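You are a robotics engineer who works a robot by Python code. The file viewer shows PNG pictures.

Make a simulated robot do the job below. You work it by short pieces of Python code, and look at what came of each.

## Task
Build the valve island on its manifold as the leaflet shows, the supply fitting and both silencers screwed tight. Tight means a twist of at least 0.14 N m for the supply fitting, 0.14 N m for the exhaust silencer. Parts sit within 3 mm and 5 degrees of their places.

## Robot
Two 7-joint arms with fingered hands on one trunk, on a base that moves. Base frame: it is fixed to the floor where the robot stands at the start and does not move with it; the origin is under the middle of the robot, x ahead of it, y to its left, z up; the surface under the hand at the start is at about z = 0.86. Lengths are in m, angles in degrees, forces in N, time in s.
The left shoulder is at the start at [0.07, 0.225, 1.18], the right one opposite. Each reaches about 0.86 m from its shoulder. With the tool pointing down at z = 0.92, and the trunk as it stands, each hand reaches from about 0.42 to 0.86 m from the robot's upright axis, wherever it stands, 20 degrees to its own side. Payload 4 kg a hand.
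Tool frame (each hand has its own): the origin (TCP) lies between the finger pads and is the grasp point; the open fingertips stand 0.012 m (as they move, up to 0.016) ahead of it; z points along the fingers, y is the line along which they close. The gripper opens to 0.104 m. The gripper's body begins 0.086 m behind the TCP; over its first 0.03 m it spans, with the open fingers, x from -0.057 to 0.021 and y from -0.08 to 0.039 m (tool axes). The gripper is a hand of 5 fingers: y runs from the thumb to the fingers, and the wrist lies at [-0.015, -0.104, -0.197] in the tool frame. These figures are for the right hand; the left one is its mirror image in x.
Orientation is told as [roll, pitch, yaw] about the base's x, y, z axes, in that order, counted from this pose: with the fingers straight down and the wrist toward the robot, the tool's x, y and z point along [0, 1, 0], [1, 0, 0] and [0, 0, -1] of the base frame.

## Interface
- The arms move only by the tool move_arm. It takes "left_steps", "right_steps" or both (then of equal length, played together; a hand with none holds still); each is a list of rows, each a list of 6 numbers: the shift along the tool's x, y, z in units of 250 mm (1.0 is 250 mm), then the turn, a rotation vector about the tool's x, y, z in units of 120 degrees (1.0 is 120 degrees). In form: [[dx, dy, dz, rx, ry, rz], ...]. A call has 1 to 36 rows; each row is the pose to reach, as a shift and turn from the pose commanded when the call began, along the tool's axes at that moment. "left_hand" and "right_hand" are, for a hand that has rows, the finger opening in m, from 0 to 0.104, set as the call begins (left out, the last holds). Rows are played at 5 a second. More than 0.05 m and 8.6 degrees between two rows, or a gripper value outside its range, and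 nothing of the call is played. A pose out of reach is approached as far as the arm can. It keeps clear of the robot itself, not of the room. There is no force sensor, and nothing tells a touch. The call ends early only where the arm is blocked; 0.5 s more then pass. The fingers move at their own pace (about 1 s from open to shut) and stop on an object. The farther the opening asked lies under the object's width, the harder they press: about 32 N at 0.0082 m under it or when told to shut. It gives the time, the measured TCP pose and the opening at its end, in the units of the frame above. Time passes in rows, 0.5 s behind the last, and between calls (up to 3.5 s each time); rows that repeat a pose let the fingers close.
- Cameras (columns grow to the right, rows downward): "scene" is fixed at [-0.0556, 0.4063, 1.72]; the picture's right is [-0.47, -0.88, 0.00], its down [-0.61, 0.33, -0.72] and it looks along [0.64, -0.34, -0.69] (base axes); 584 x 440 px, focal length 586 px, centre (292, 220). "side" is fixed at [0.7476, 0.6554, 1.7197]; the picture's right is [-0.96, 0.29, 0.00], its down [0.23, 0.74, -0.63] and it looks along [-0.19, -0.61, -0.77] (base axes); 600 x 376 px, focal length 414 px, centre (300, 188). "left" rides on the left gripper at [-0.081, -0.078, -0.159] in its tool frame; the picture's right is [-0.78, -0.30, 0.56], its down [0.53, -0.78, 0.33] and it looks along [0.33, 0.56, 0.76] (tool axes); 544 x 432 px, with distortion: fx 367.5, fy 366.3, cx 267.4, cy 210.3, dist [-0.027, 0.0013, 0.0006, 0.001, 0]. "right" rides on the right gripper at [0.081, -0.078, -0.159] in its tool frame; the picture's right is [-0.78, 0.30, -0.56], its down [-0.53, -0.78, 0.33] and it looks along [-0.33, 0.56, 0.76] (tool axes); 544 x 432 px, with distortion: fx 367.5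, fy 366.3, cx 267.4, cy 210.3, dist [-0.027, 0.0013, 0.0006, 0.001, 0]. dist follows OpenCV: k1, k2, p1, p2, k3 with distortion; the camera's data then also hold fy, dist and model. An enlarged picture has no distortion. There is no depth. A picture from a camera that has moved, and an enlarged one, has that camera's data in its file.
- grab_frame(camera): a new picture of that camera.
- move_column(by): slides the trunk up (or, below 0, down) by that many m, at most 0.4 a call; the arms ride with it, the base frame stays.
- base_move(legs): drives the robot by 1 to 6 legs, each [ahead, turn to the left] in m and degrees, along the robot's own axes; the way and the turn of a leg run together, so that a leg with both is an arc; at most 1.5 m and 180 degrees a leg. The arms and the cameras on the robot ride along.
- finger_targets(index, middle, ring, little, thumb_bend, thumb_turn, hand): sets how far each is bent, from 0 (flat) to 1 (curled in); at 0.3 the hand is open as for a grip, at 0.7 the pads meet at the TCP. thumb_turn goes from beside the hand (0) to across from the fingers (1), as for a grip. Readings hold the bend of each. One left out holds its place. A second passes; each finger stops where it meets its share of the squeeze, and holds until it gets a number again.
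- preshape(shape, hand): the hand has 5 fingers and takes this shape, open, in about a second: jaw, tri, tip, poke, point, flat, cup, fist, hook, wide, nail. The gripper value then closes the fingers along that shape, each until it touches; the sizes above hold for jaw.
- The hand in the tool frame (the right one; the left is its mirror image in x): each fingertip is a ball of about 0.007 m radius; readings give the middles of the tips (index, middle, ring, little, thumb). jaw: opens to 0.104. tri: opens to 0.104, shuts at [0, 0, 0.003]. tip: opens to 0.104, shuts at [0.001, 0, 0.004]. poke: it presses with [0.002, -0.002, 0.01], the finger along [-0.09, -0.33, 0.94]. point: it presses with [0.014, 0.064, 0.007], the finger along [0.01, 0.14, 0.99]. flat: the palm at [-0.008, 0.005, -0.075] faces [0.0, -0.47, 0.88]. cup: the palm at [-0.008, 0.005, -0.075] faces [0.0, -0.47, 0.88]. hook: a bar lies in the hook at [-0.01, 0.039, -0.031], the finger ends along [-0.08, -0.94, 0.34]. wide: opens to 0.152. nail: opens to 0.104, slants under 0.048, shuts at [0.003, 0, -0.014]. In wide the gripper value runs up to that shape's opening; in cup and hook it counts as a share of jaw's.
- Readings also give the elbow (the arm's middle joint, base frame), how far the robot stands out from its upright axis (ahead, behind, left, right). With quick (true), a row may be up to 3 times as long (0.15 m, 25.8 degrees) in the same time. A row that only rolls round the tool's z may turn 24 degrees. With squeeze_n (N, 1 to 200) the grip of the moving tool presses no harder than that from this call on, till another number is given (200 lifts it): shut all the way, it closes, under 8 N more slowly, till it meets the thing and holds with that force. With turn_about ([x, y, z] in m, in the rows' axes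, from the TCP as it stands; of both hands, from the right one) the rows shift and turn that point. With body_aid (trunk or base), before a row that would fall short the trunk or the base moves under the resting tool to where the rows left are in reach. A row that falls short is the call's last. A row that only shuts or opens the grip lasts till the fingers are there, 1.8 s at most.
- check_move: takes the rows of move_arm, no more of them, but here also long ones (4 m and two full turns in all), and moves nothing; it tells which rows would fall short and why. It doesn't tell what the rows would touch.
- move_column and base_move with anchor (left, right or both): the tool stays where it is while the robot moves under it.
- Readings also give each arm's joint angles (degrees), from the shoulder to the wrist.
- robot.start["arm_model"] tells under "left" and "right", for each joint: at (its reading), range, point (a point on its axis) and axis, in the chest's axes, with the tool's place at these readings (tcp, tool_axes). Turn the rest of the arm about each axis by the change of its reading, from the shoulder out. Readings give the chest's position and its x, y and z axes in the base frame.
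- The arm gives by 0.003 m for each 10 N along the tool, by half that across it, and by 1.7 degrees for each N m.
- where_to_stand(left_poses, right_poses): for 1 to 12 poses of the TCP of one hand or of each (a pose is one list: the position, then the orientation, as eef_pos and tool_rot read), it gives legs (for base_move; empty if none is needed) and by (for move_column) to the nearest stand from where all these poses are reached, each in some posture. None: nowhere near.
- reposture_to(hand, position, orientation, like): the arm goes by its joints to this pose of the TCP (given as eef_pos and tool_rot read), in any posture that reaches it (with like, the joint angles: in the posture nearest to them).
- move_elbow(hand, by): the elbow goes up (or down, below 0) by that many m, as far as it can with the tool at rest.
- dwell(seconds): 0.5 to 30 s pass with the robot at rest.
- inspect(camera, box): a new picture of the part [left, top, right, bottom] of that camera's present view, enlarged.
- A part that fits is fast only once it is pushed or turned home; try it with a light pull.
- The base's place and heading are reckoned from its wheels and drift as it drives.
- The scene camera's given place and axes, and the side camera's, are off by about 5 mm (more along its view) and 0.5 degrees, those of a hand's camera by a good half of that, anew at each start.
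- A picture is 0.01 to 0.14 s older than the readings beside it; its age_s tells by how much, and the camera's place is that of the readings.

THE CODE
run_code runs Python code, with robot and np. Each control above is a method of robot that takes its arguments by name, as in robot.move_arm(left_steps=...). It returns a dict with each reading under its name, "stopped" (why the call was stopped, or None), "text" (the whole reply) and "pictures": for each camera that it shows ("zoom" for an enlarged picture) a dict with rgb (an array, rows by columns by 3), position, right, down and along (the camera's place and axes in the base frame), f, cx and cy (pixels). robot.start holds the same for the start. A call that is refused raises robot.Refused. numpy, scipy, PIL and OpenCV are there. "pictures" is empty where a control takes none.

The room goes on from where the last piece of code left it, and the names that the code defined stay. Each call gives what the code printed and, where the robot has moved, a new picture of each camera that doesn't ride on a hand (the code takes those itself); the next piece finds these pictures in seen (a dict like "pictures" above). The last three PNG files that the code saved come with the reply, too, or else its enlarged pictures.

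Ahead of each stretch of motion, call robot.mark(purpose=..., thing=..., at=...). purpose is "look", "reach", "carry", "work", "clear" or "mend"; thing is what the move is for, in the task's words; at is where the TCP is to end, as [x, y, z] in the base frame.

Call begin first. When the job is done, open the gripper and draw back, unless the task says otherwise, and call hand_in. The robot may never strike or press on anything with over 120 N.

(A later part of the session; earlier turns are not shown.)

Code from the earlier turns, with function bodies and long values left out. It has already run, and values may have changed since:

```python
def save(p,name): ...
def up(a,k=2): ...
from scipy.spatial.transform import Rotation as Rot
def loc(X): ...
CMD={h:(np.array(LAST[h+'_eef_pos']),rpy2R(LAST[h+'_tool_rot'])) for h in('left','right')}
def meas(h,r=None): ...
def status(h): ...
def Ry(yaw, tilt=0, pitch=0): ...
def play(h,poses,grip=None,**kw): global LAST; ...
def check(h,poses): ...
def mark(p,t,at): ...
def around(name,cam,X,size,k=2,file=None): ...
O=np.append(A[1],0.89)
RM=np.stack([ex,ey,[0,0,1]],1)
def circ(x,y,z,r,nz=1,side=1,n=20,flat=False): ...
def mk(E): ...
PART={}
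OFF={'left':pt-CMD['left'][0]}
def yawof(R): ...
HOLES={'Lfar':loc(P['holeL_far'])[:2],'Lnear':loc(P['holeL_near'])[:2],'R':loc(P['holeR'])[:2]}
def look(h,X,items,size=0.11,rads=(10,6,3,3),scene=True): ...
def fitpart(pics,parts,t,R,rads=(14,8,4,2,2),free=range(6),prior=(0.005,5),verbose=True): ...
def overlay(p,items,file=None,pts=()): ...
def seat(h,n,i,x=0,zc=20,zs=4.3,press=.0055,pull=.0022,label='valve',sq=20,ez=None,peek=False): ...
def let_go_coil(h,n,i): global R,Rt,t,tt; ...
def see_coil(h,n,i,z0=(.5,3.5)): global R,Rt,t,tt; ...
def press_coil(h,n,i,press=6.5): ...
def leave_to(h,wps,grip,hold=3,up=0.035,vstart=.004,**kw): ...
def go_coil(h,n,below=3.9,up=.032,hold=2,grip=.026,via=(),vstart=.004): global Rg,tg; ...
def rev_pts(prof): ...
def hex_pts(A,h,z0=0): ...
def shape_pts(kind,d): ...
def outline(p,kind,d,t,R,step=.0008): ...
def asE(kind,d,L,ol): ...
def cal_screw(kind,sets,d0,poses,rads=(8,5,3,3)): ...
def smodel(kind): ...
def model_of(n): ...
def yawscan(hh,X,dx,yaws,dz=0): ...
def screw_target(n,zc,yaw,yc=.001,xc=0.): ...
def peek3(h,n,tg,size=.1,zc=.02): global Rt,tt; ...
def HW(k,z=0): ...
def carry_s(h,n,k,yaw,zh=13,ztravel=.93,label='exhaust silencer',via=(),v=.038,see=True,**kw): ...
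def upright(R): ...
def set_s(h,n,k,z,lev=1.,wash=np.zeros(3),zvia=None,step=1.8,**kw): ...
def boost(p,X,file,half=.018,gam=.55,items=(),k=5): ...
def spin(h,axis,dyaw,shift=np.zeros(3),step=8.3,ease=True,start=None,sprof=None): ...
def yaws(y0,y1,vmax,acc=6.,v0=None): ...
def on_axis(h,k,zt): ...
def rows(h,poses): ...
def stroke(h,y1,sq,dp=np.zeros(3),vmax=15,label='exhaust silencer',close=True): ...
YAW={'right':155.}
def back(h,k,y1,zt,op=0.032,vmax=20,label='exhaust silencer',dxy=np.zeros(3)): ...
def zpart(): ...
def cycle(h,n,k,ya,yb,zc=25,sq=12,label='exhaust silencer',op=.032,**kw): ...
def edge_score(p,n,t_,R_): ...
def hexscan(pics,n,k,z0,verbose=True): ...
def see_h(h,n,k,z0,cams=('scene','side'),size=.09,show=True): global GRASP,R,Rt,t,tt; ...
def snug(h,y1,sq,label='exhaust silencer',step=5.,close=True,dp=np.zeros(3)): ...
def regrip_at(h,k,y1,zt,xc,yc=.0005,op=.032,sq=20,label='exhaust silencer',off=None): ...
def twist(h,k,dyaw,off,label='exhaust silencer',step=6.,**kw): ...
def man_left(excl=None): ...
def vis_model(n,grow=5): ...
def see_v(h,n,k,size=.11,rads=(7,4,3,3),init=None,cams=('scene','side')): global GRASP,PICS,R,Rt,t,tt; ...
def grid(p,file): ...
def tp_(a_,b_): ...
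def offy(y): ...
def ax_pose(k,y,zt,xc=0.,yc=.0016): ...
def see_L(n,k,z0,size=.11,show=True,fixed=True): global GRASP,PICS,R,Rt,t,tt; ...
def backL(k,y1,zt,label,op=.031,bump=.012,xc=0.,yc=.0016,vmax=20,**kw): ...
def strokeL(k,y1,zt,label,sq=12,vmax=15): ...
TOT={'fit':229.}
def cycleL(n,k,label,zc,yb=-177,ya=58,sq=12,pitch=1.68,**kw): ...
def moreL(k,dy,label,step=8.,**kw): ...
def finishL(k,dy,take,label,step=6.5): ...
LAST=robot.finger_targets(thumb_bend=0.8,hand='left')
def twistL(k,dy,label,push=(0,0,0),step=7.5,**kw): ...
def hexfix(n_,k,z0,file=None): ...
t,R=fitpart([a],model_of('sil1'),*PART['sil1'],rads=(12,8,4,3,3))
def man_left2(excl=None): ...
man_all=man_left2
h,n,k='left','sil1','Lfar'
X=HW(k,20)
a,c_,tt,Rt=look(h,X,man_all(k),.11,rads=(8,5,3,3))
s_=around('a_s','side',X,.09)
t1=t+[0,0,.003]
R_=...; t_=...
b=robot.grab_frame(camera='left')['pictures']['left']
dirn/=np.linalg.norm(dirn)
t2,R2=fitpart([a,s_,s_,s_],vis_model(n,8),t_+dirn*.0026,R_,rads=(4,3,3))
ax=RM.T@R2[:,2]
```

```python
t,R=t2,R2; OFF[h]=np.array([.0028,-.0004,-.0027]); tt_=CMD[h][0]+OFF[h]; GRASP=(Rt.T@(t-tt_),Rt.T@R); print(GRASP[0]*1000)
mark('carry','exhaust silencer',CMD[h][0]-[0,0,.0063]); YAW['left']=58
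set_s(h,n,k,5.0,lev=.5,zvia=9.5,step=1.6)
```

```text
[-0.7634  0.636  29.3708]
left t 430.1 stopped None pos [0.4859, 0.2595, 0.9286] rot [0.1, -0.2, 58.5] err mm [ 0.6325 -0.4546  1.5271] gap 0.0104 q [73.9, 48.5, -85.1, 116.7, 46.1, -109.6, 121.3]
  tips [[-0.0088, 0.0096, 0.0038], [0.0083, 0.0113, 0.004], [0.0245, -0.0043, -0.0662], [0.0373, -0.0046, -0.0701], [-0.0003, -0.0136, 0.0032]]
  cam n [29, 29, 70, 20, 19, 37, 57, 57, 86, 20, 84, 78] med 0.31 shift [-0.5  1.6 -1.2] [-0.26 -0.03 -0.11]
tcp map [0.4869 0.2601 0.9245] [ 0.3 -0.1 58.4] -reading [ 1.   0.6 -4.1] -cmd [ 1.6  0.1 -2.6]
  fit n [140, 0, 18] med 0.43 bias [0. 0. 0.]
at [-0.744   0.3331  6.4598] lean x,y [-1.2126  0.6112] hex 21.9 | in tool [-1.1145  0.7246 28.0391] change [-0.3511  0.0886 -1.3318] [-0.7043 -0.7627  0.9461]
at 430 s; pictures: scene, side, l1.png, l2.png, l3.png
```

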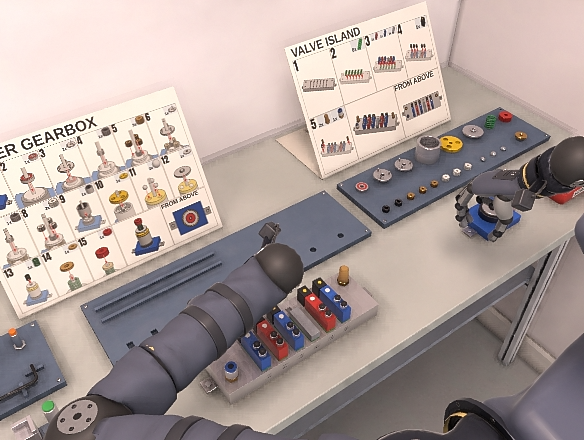

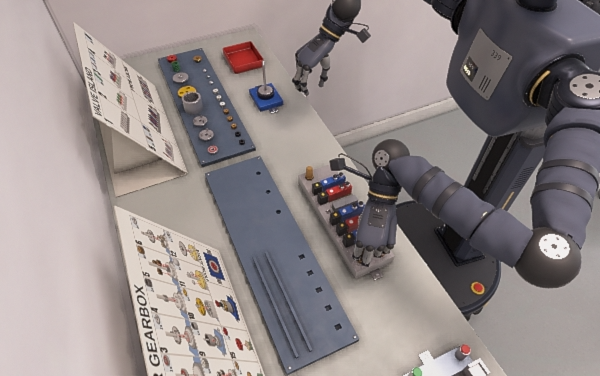

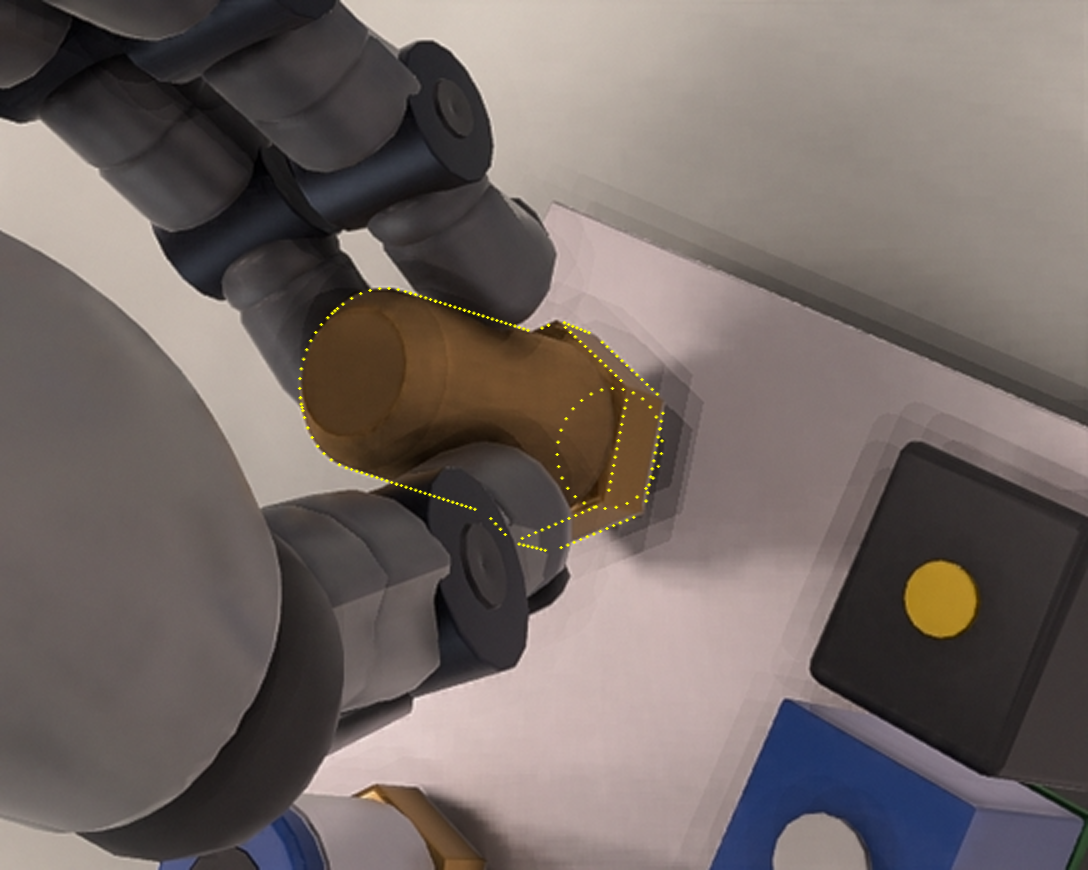

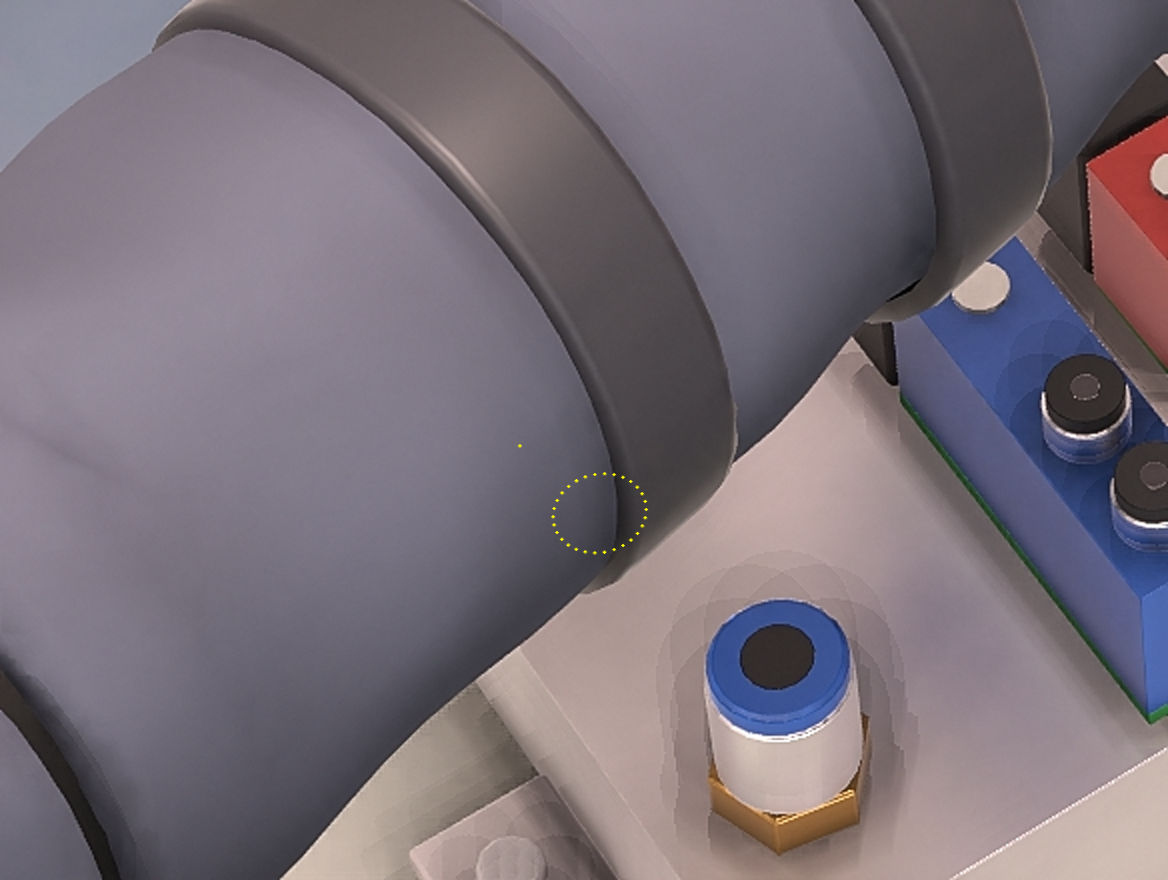

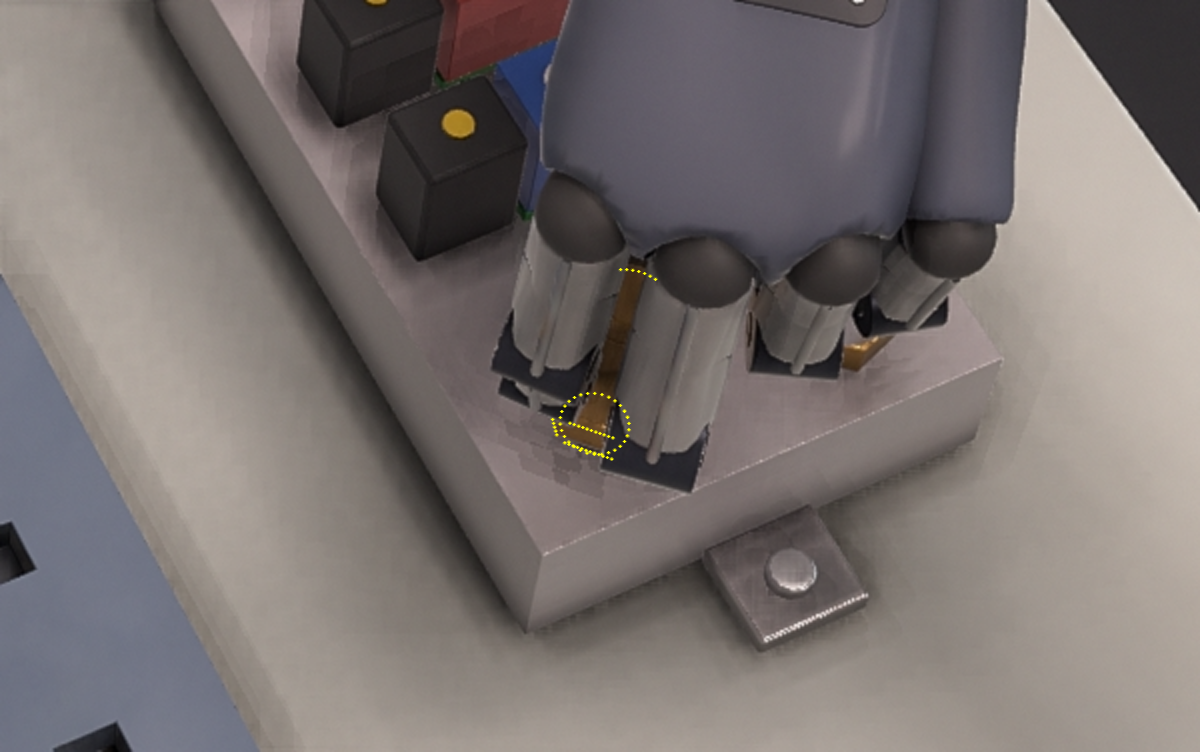

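```python
print(PART.get('sil1'))
p0,Rc=CMD[h]; xc,yc=-.0009,.0007
zt=(p0[2]-.89+offy(58)[2])*1000-3.5; print('zt',zt,'diff',(ax_pose(k,58,zt,xc,yc)[0]-p0)*1000)
ys=yaws(58,-175,8.3,acc=4); ps=[]
d0=p0-ax_pose(k,58,zt,xc,yc)[0]; dR0=Rot.from_matrix(Rc@Ry(58).T).as_rotvec()
for i,y in enumerate(ys):
    u=max(0,1-(i+1)/5); p_,R_=ax_pose(k,y,zt-(58-y)/360*1.7,xc,yc); ps.append((p_+d0*u,Rot.from_rotvec(dR0*u).as_matrix()@R_))
c=check(h,ps); print(len(ps),c); assert c.startswith('every row')
hx0=yawof(R); z00=zpart()
mark('work','exhaust silencer',ps[-1][0]); play(h,ps); YAW[h]=-175; status(h)
see_v(h,n,k)
```

```text
(array([ 0.6357, -0.0081,  0.8729]), array([[ 0.9911, -0.1333,  0.    ],
       [ 0.1333,  0.9911,  0.    ],
       [ 0.    ,  0.    ,  1.    ]]))
zt 30.8728675804769 diff [-0.4067  0.4823  0.    ]
30 every row is in reach
left fingertips at the last pose, as now bent (base frame): [[0.477, 0.269, 0.921], [0.477, 0.251, 0.921], [0.494, 0.236, 0.991], [0.496, 0.224, 0.995], [0.502, 0.262, 0.922]]
left t 436.8 stopped None pos [0.4868, 0.2604, 0.9266] rot [-0.1, -0.3, -175.1] err mm [-0.2707  0.9819  1.3274] gap 0.0091 q [83.9, 37.8, -94.5, 71.9, 112.0, -109.3, -138.4]
  tips [[-0.0092, 0.0125, 0.004], [0.0087, 0.0099, 0.004], [0.0245, -0.0043, -0.0662], [0.0373, -0.0046, -0.0701], [0.001, -0.014, 0.0026]]
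  cam n [39, 39, 32, 31, 23, 53, 53, 54, 21, 21, 75] med 0.18 shift [ 1.2 -2.4 -1.2] [-0.25 -0.06 -0.05]
tcp map [0.4894 0.2575 0.9221] [  -0.2   -0.5 -175.2] -reading [ 2.6 -2.9 -4.5] -cmd [ 2.3 -1.9 -3.1]
  fit n [135, 64, 92] med 0.79 bias [0. 0. 0.]
at [-0.1855  0.024   5.1589] lean x,y [1.0847 0.4466] hex 160.4 | in tool [-2.4759  0.2339 26.9848] change [-1.3614 -0.4907 -1.0543] [ -0.3118   2.208  -12.023 ]
at 437 s; pictures: scene, side, l1.png, l2.png, l3.png
```

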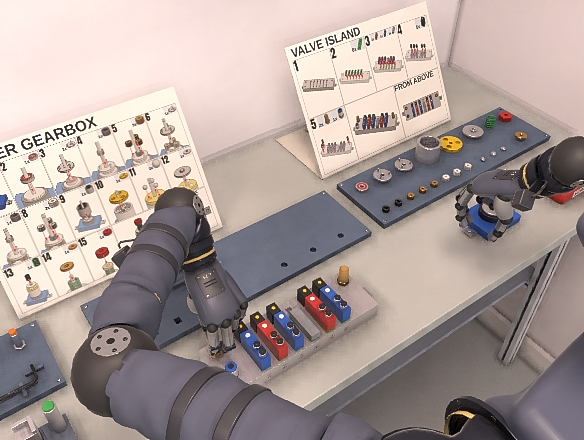

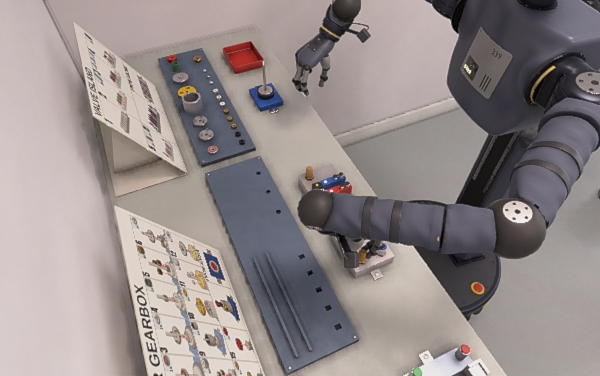

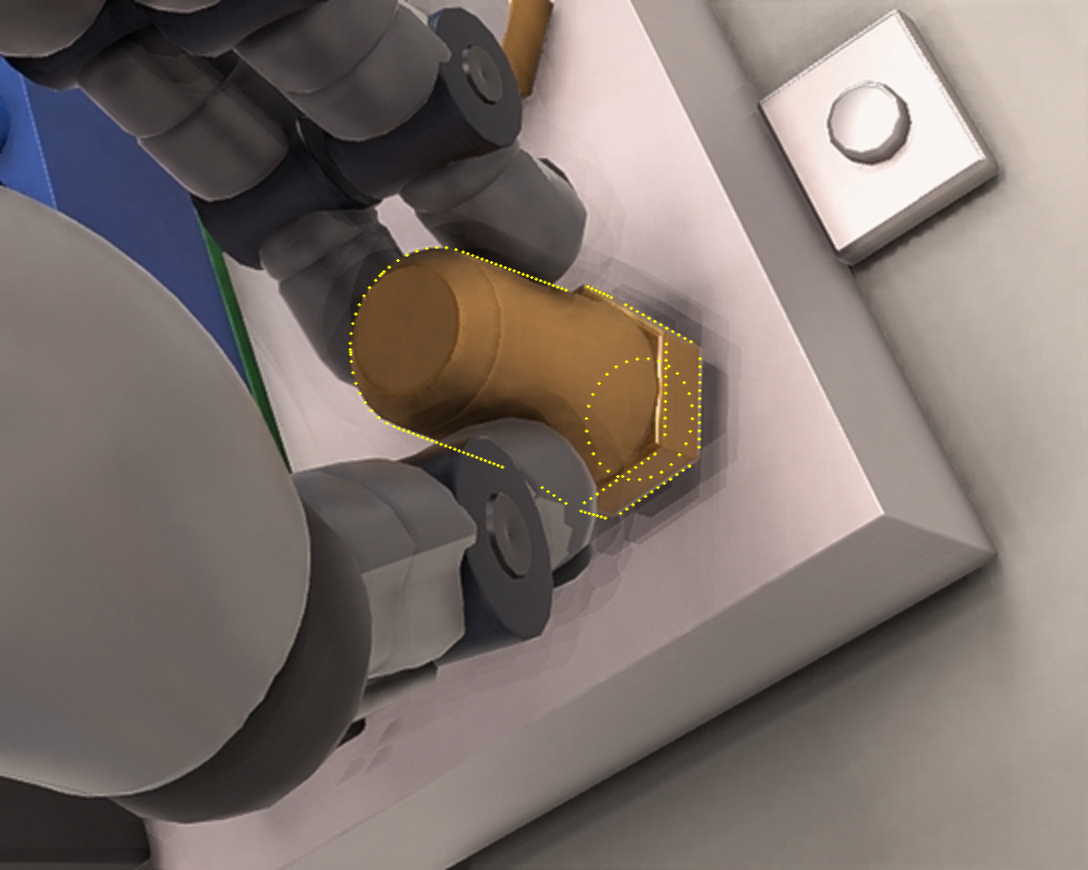

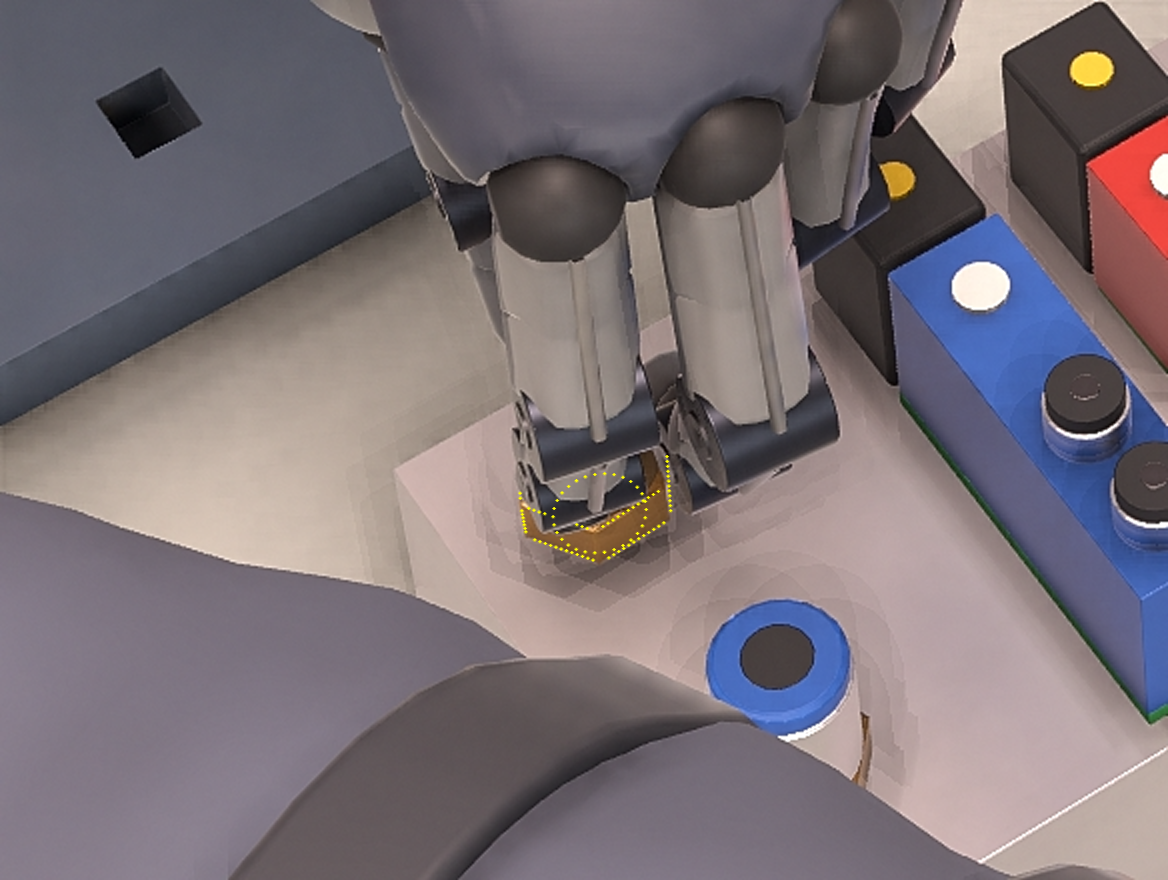

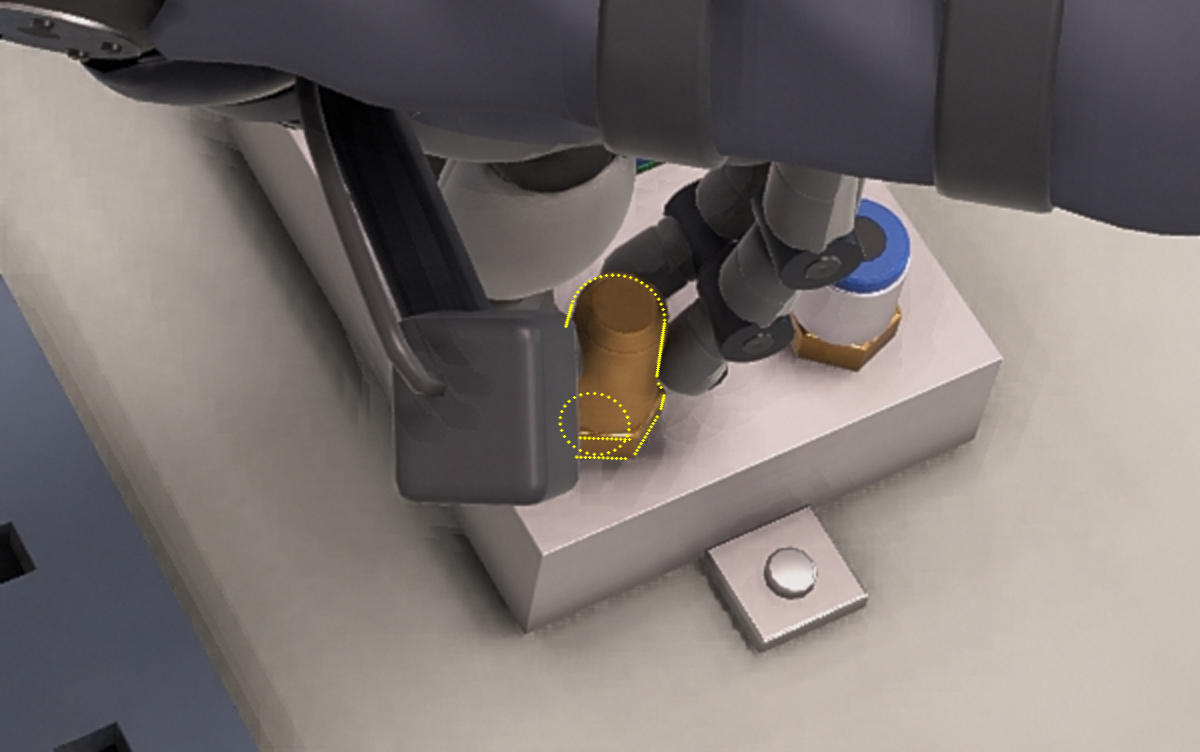

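```python
TOT['sil1']=221; z1=5.1; hxa=yawof(R)
backL(k,58,z1+26,'exhaust silencer'); status(h); see_L(n,k,z1); print('hex before release',hxa%60)
```

```text
left t 441.7 stopped None pos [0.4846, 0.2606, 0.9263] rot [-0.2, 0.0, 58.3] err mm [-0.5471  1.4032 -1.    ] gap 0.029 q [79.0, 48.6, -91.6, 116.8, 48.8, -106.4, 124.1]
  tips [[-0.0085, 0.0214, 0.0048], [0.0101, 0.0219, 0.0035], [0.0252, -0.0069, -0.055], [0.0364, -0.0082, -0.0616], [-0.0004, -0.0222, 0.0035]]
  cam n [32, 32, 89, 20, 19, 18, 62, 62, 139, 20, 88, 54] med 0.34 shift [ 0.4 -0.3  0.5] [-0.29  0.19 -0.14]
tcp map [0.4867 0.2591 0.9232] [ 0.2  0.2 58.2] -reading [ 2.1 -1.5 -3.1] -cmd [ 1.6 -0.1 -4.1]
hand cam: z 4.97 hex 35.3 | all: z 5.04 hex 35.2 in tool [-1.541   2.0603 28.1423]
hex before release 40.41180322928378
at 442 s; pictures: scene, side, l1.png, l2.png, l3.png
```

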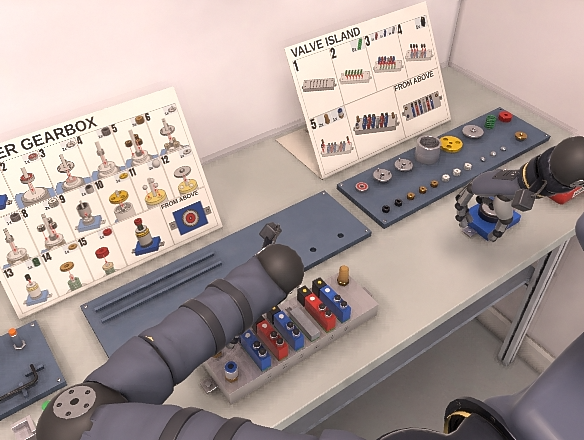

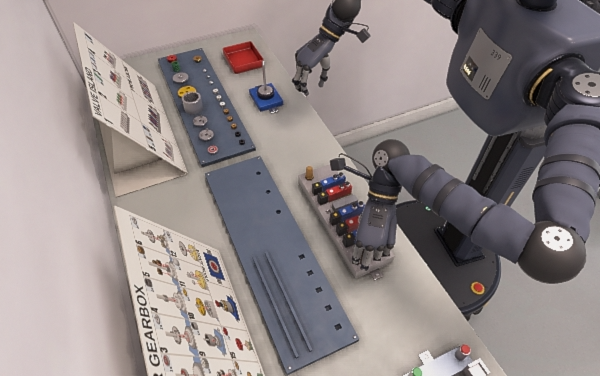

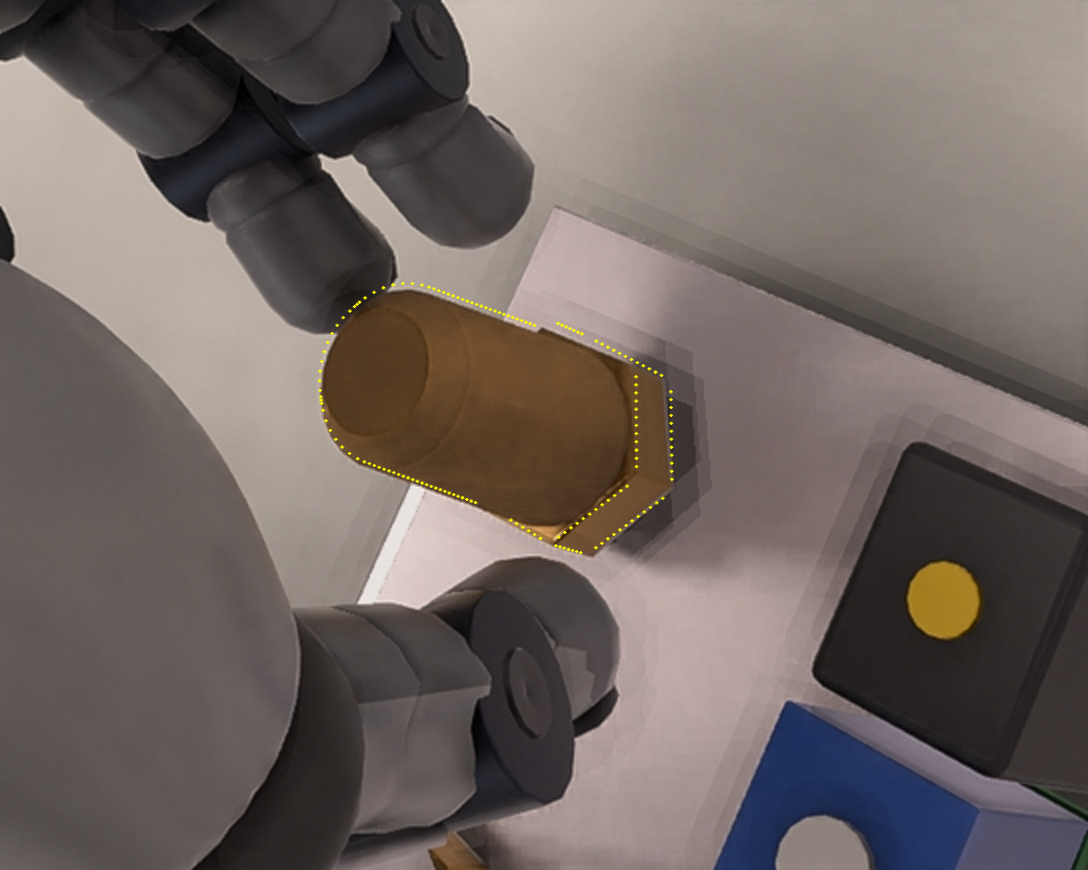

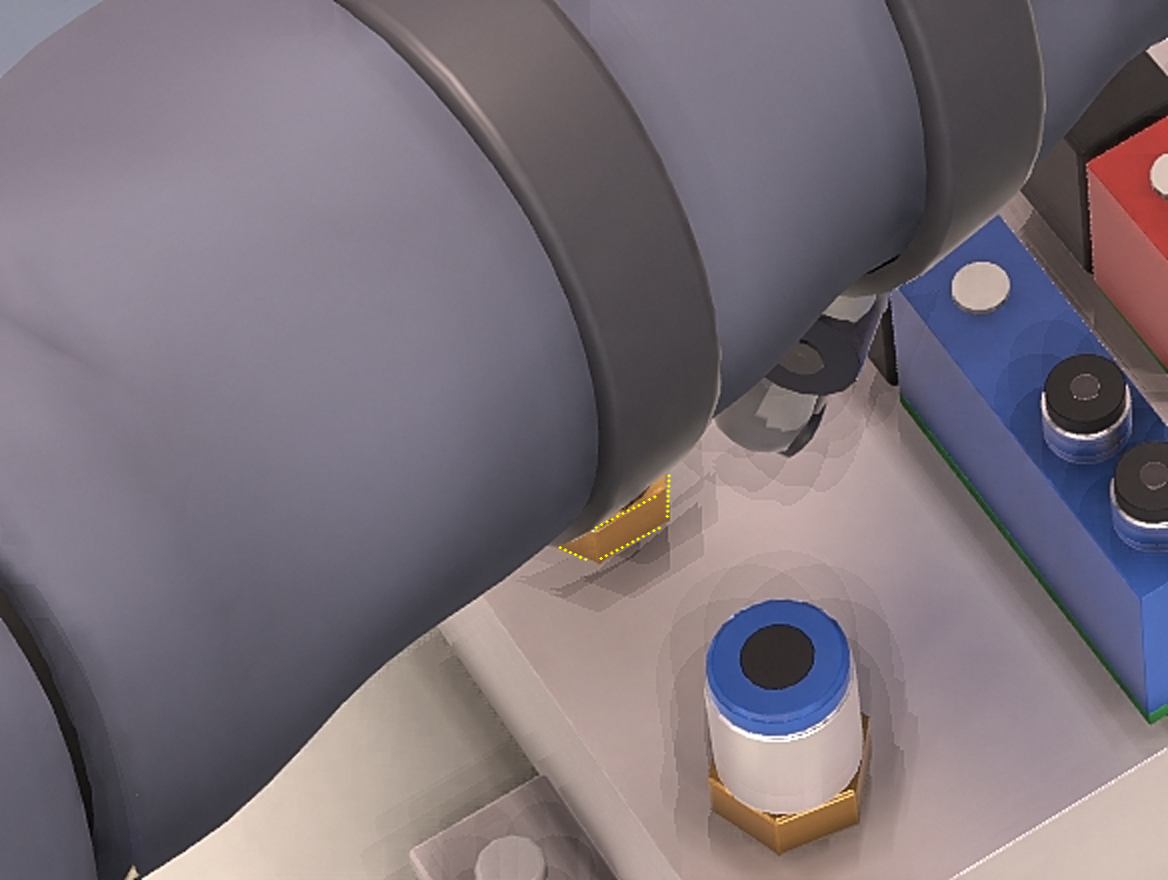

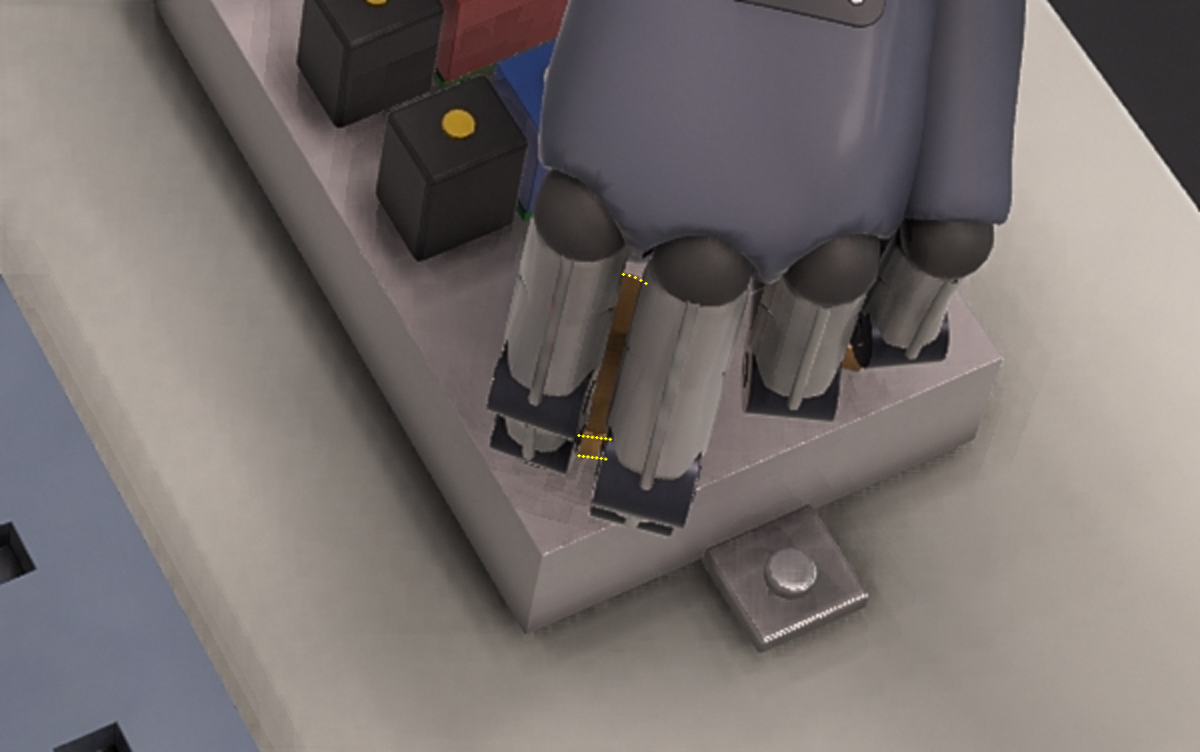

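```python
TOT['sil1']=226
for i in range(3):
    e=cycleL(n,k,'exhaust silencer',26)
    if abs(e)>25 or zpart()<1.3: print('stop early'); break
```

```text
left t 446.8 stopped None pos [0.4875, 0.2627, 0.9266] rot [0.1, -0.1, -176.9] err mm [-0.3928  2.3626  1.1074] gap 0.0075 q [84.9, 37.6, -95.9, 72.1, 112.0, -109.4, -140.0]
  tips [[-0.009, 0.0101, 0.0046], [0.0089, 0.0111, 0.0039], [0.0249, -0.0053, -0.0662], [0.0372, -0.0059, -0.0707], [-0.0008, -0.0127, 0.0025]]
  cam n [30, 30, 68, 20, 18, 18, 60, 60, 86, 20, 85, 48] med 0.35 shift [-1.6  0.2  0. ] [-0.31  0.09 -0.17]
tcp map [0.4871 0.26   0.9222] [-0.   0.1 58.1] -reading [ 0.2 -1.1 -3.5] -cmd [ 2.   0.8 -4. ]
hand cam: z 3.86 hex 46.7 | all: z 3.93 hex 47.7 in tool [-1.5617  1.0157 28.2939]
=== turned 227.5 of 235 total 453 dz -1.11 z 3.93
left t 456.6 stopped None pos [0.4876, 0.2623, 0.9253] rot [0.2, -0.1, -177.1] err mm [-0.2928  1.9626  0.9161] gap 0.0099 q [87.0, 37.7, -98.4, 72.5, 113.9, -108.7, -140.4]
  tips [[-0.0087, 0.01, 0.0038], [0.0103, 0.0104, 0.004], [0.0254, -0.0038, -0.065], [0.0369, -0.006, -0.07], [0.0002, -0.0125, 0.0019]]
  cam n [34, 34, 94, 20, 18, 12, 59, 59, 138, 20, 85, 52] med 0.36 shift [ 0.5  0.2 -0. ] [-0.33  0.14 -0.15]
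tcp map [0.4874 0.259  0.9205] [ 0.2  0.1 58.2] -reading [ 1.9 -1.1 -3.5] -cmd [ 2.2 -0.2 -4.6]
hand cam: z 2.86 hex 6.3 | all: z 2.87 hex 58.3 in tool [-0.9972  1.714  27.607 ]
=== turned 229.5 of 235 total 683 dz -1.06 z 2.87
left t 467.3 stopped None pos [0.4875, 0.2627, 0.9227] rot [0.0, 0.1, -176.9] err mm [-0.3928  2.3626 -0.6252] gap 0.0113 q [88.1, 37.5, -100.4, 72.5, 114.9, -107.8, -140.6]
  tips [[-0.0098, 0.009, 0.0036], [0.0091, 0.0113, 0.0044], [0.0257, -0.0033, -0.0658], [0.0369, -0.0049, -0.0707], [-0.0005, -0.013, 0.0017]]
  cam n [33, 33, 89, 20, 19, 15, 62, 62, 139, 20, 90, 51] med 0.36 shift [-0.2  0.2  0.3] [-0.33  0.18 -0.1 ]
tcp map [0.4868 0.2583 0.9202] [ 0.1  0.3 58. ] -reading [ 1.3 -1.  -3.2] -cmd [ 1.7 -0.9 -3.8]
hand cam: z 1.43 hex 54.2 | all: z 1.82 hex 2.1 in tool [-0.9817  2.694  28.3869]
=== turned 236.1 of 235 total 919 dz -1.05 z 1.82
at 472 s; pictures: scene, side, l1.png, l2.png, l3.png
```

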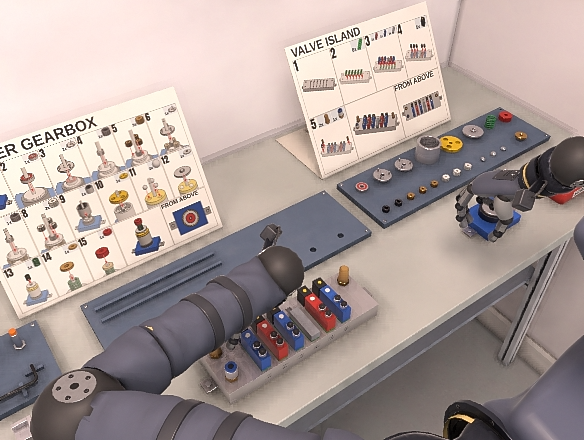

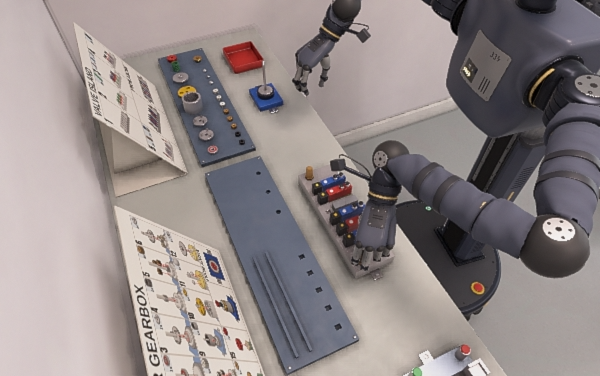

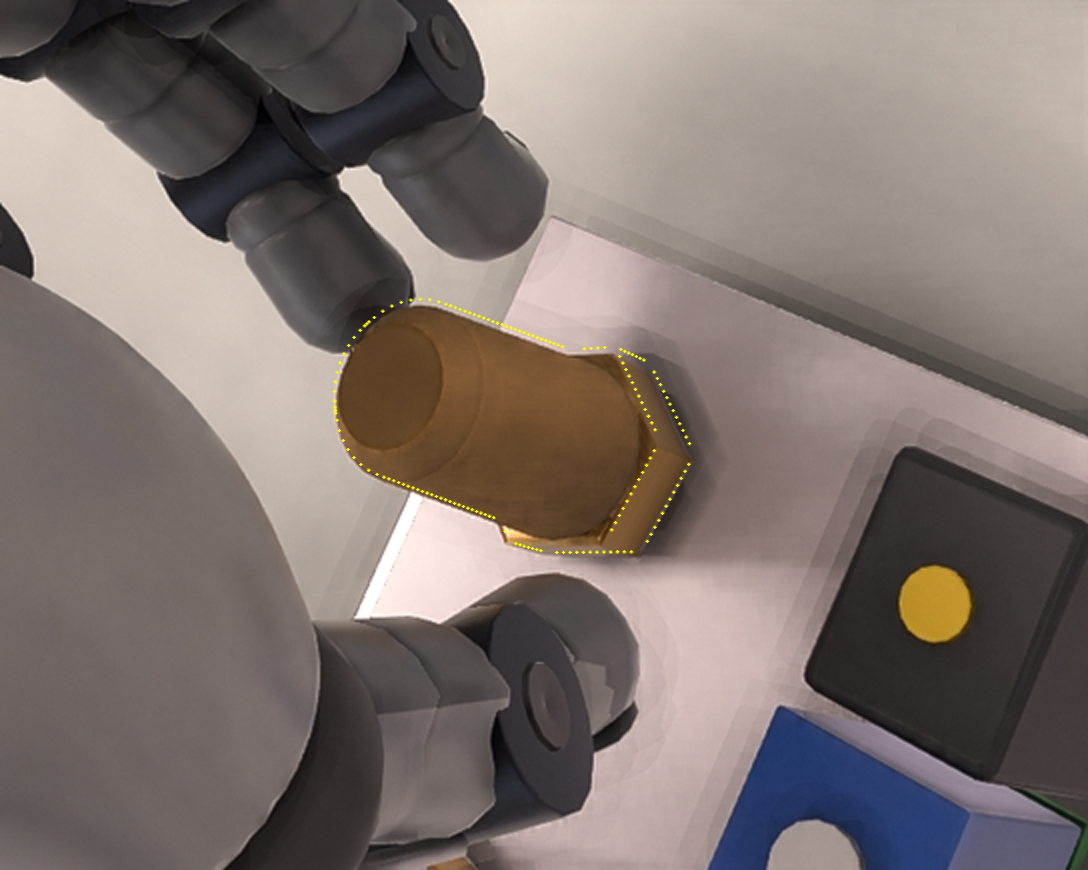

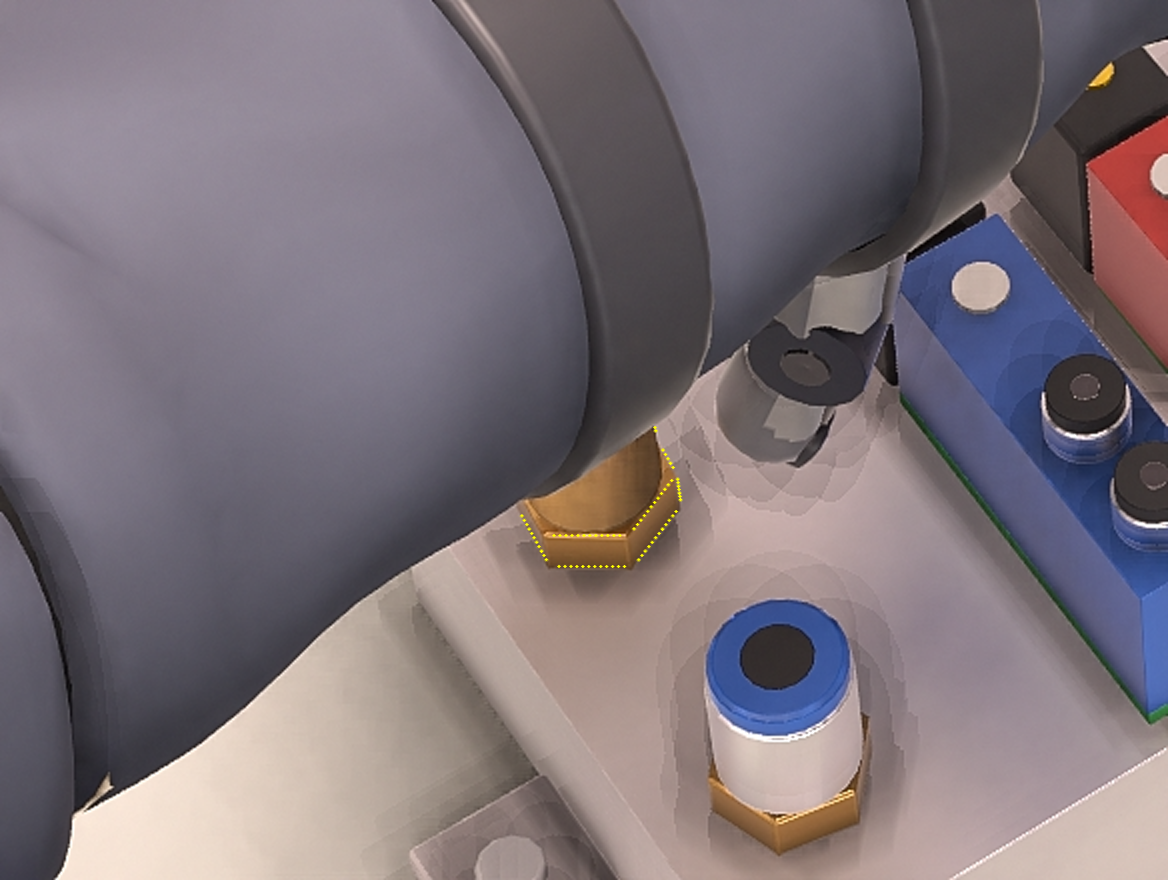

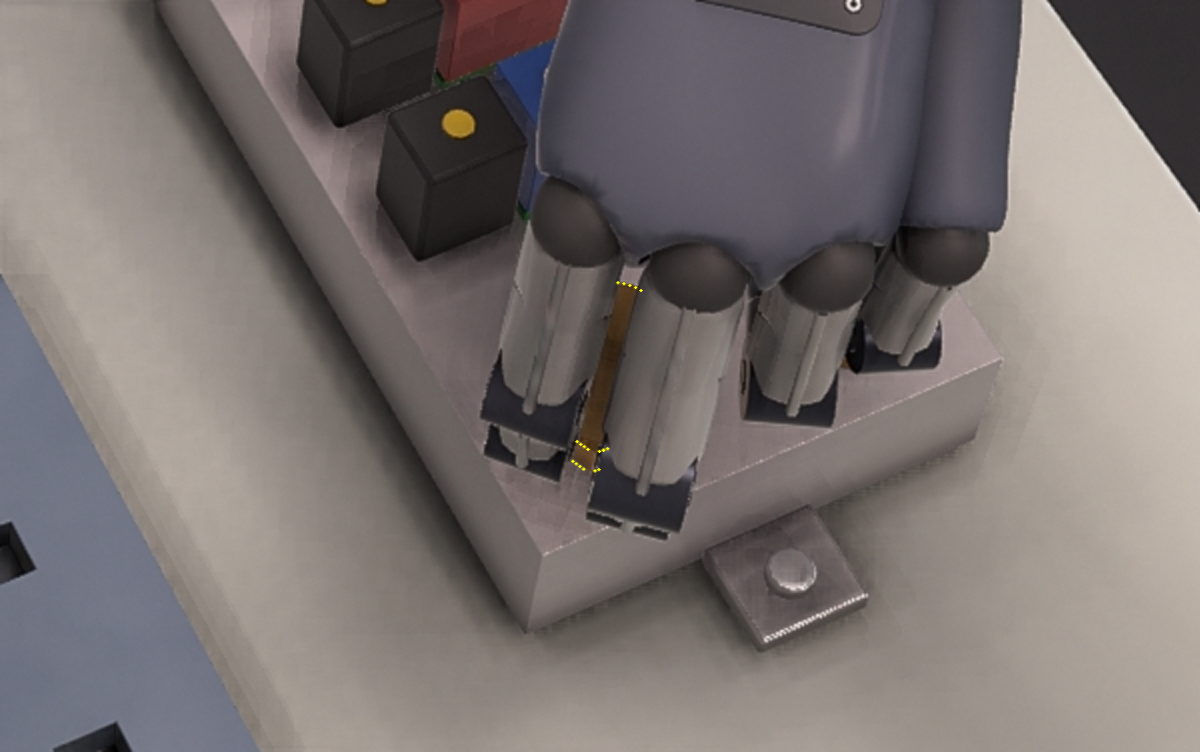

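```python
hx=yawof(R)%60; z0=zpart()
strokeL(k,58-175,z0+26,'exhaust silencer',sq=14,vmax=14); print(LAST['left_bend'])
see_L(n,k,1.0); print('turned (mod 60, near 155):',(hx-yawof(R)-155+30)%60-30+155)
```

```text
left t 476.6 stopped None pos [0.4877, 0.2624, 0.9222] rot [0.5, -0.4, -116.7] err mm [ 1.2587  0.6048 -0.3412] gap 0.0097 q [85.0, 53.5, -96.5, 81.6, 126.5, -79.9, -95.6]
  tips [[-0.0087, 0.0116, 0.004], [0.0094, 0.0115, 0.0034], [0.0247, -0.0044, -0.0656], [0.0382, -0.0057, -0.0696], [-0.0033, -0.0108, 0.0027]]
[0.66, 0.68, 1.0, 1.0, 0.67, 1.0]
  cam n [38, 38, 41, 20, 54, 35, 35, 13, 86, 41, 41, 86, 144, 20] med 0.27 shift [ 1.7 -0.5  1. ] [-0.44 -0.2  -0.33]
tcp map [0.4909 0.2608 0.9198] [   0.5   -0.6 -117. ] -reading [ 3.2 -1.6 -2.4] -cmd [ 4.4 -1.  -2.8]
hand cam: z 0.12 hex 35.1 | all: z 0.44 hex 32.9 in tool [-1.5805  1.3131 29.3411]
turned (mod 60, near 155): 149.25917762377085
at 477 s; pictures: scene, side, l1.png, l2.png, l3.png
```

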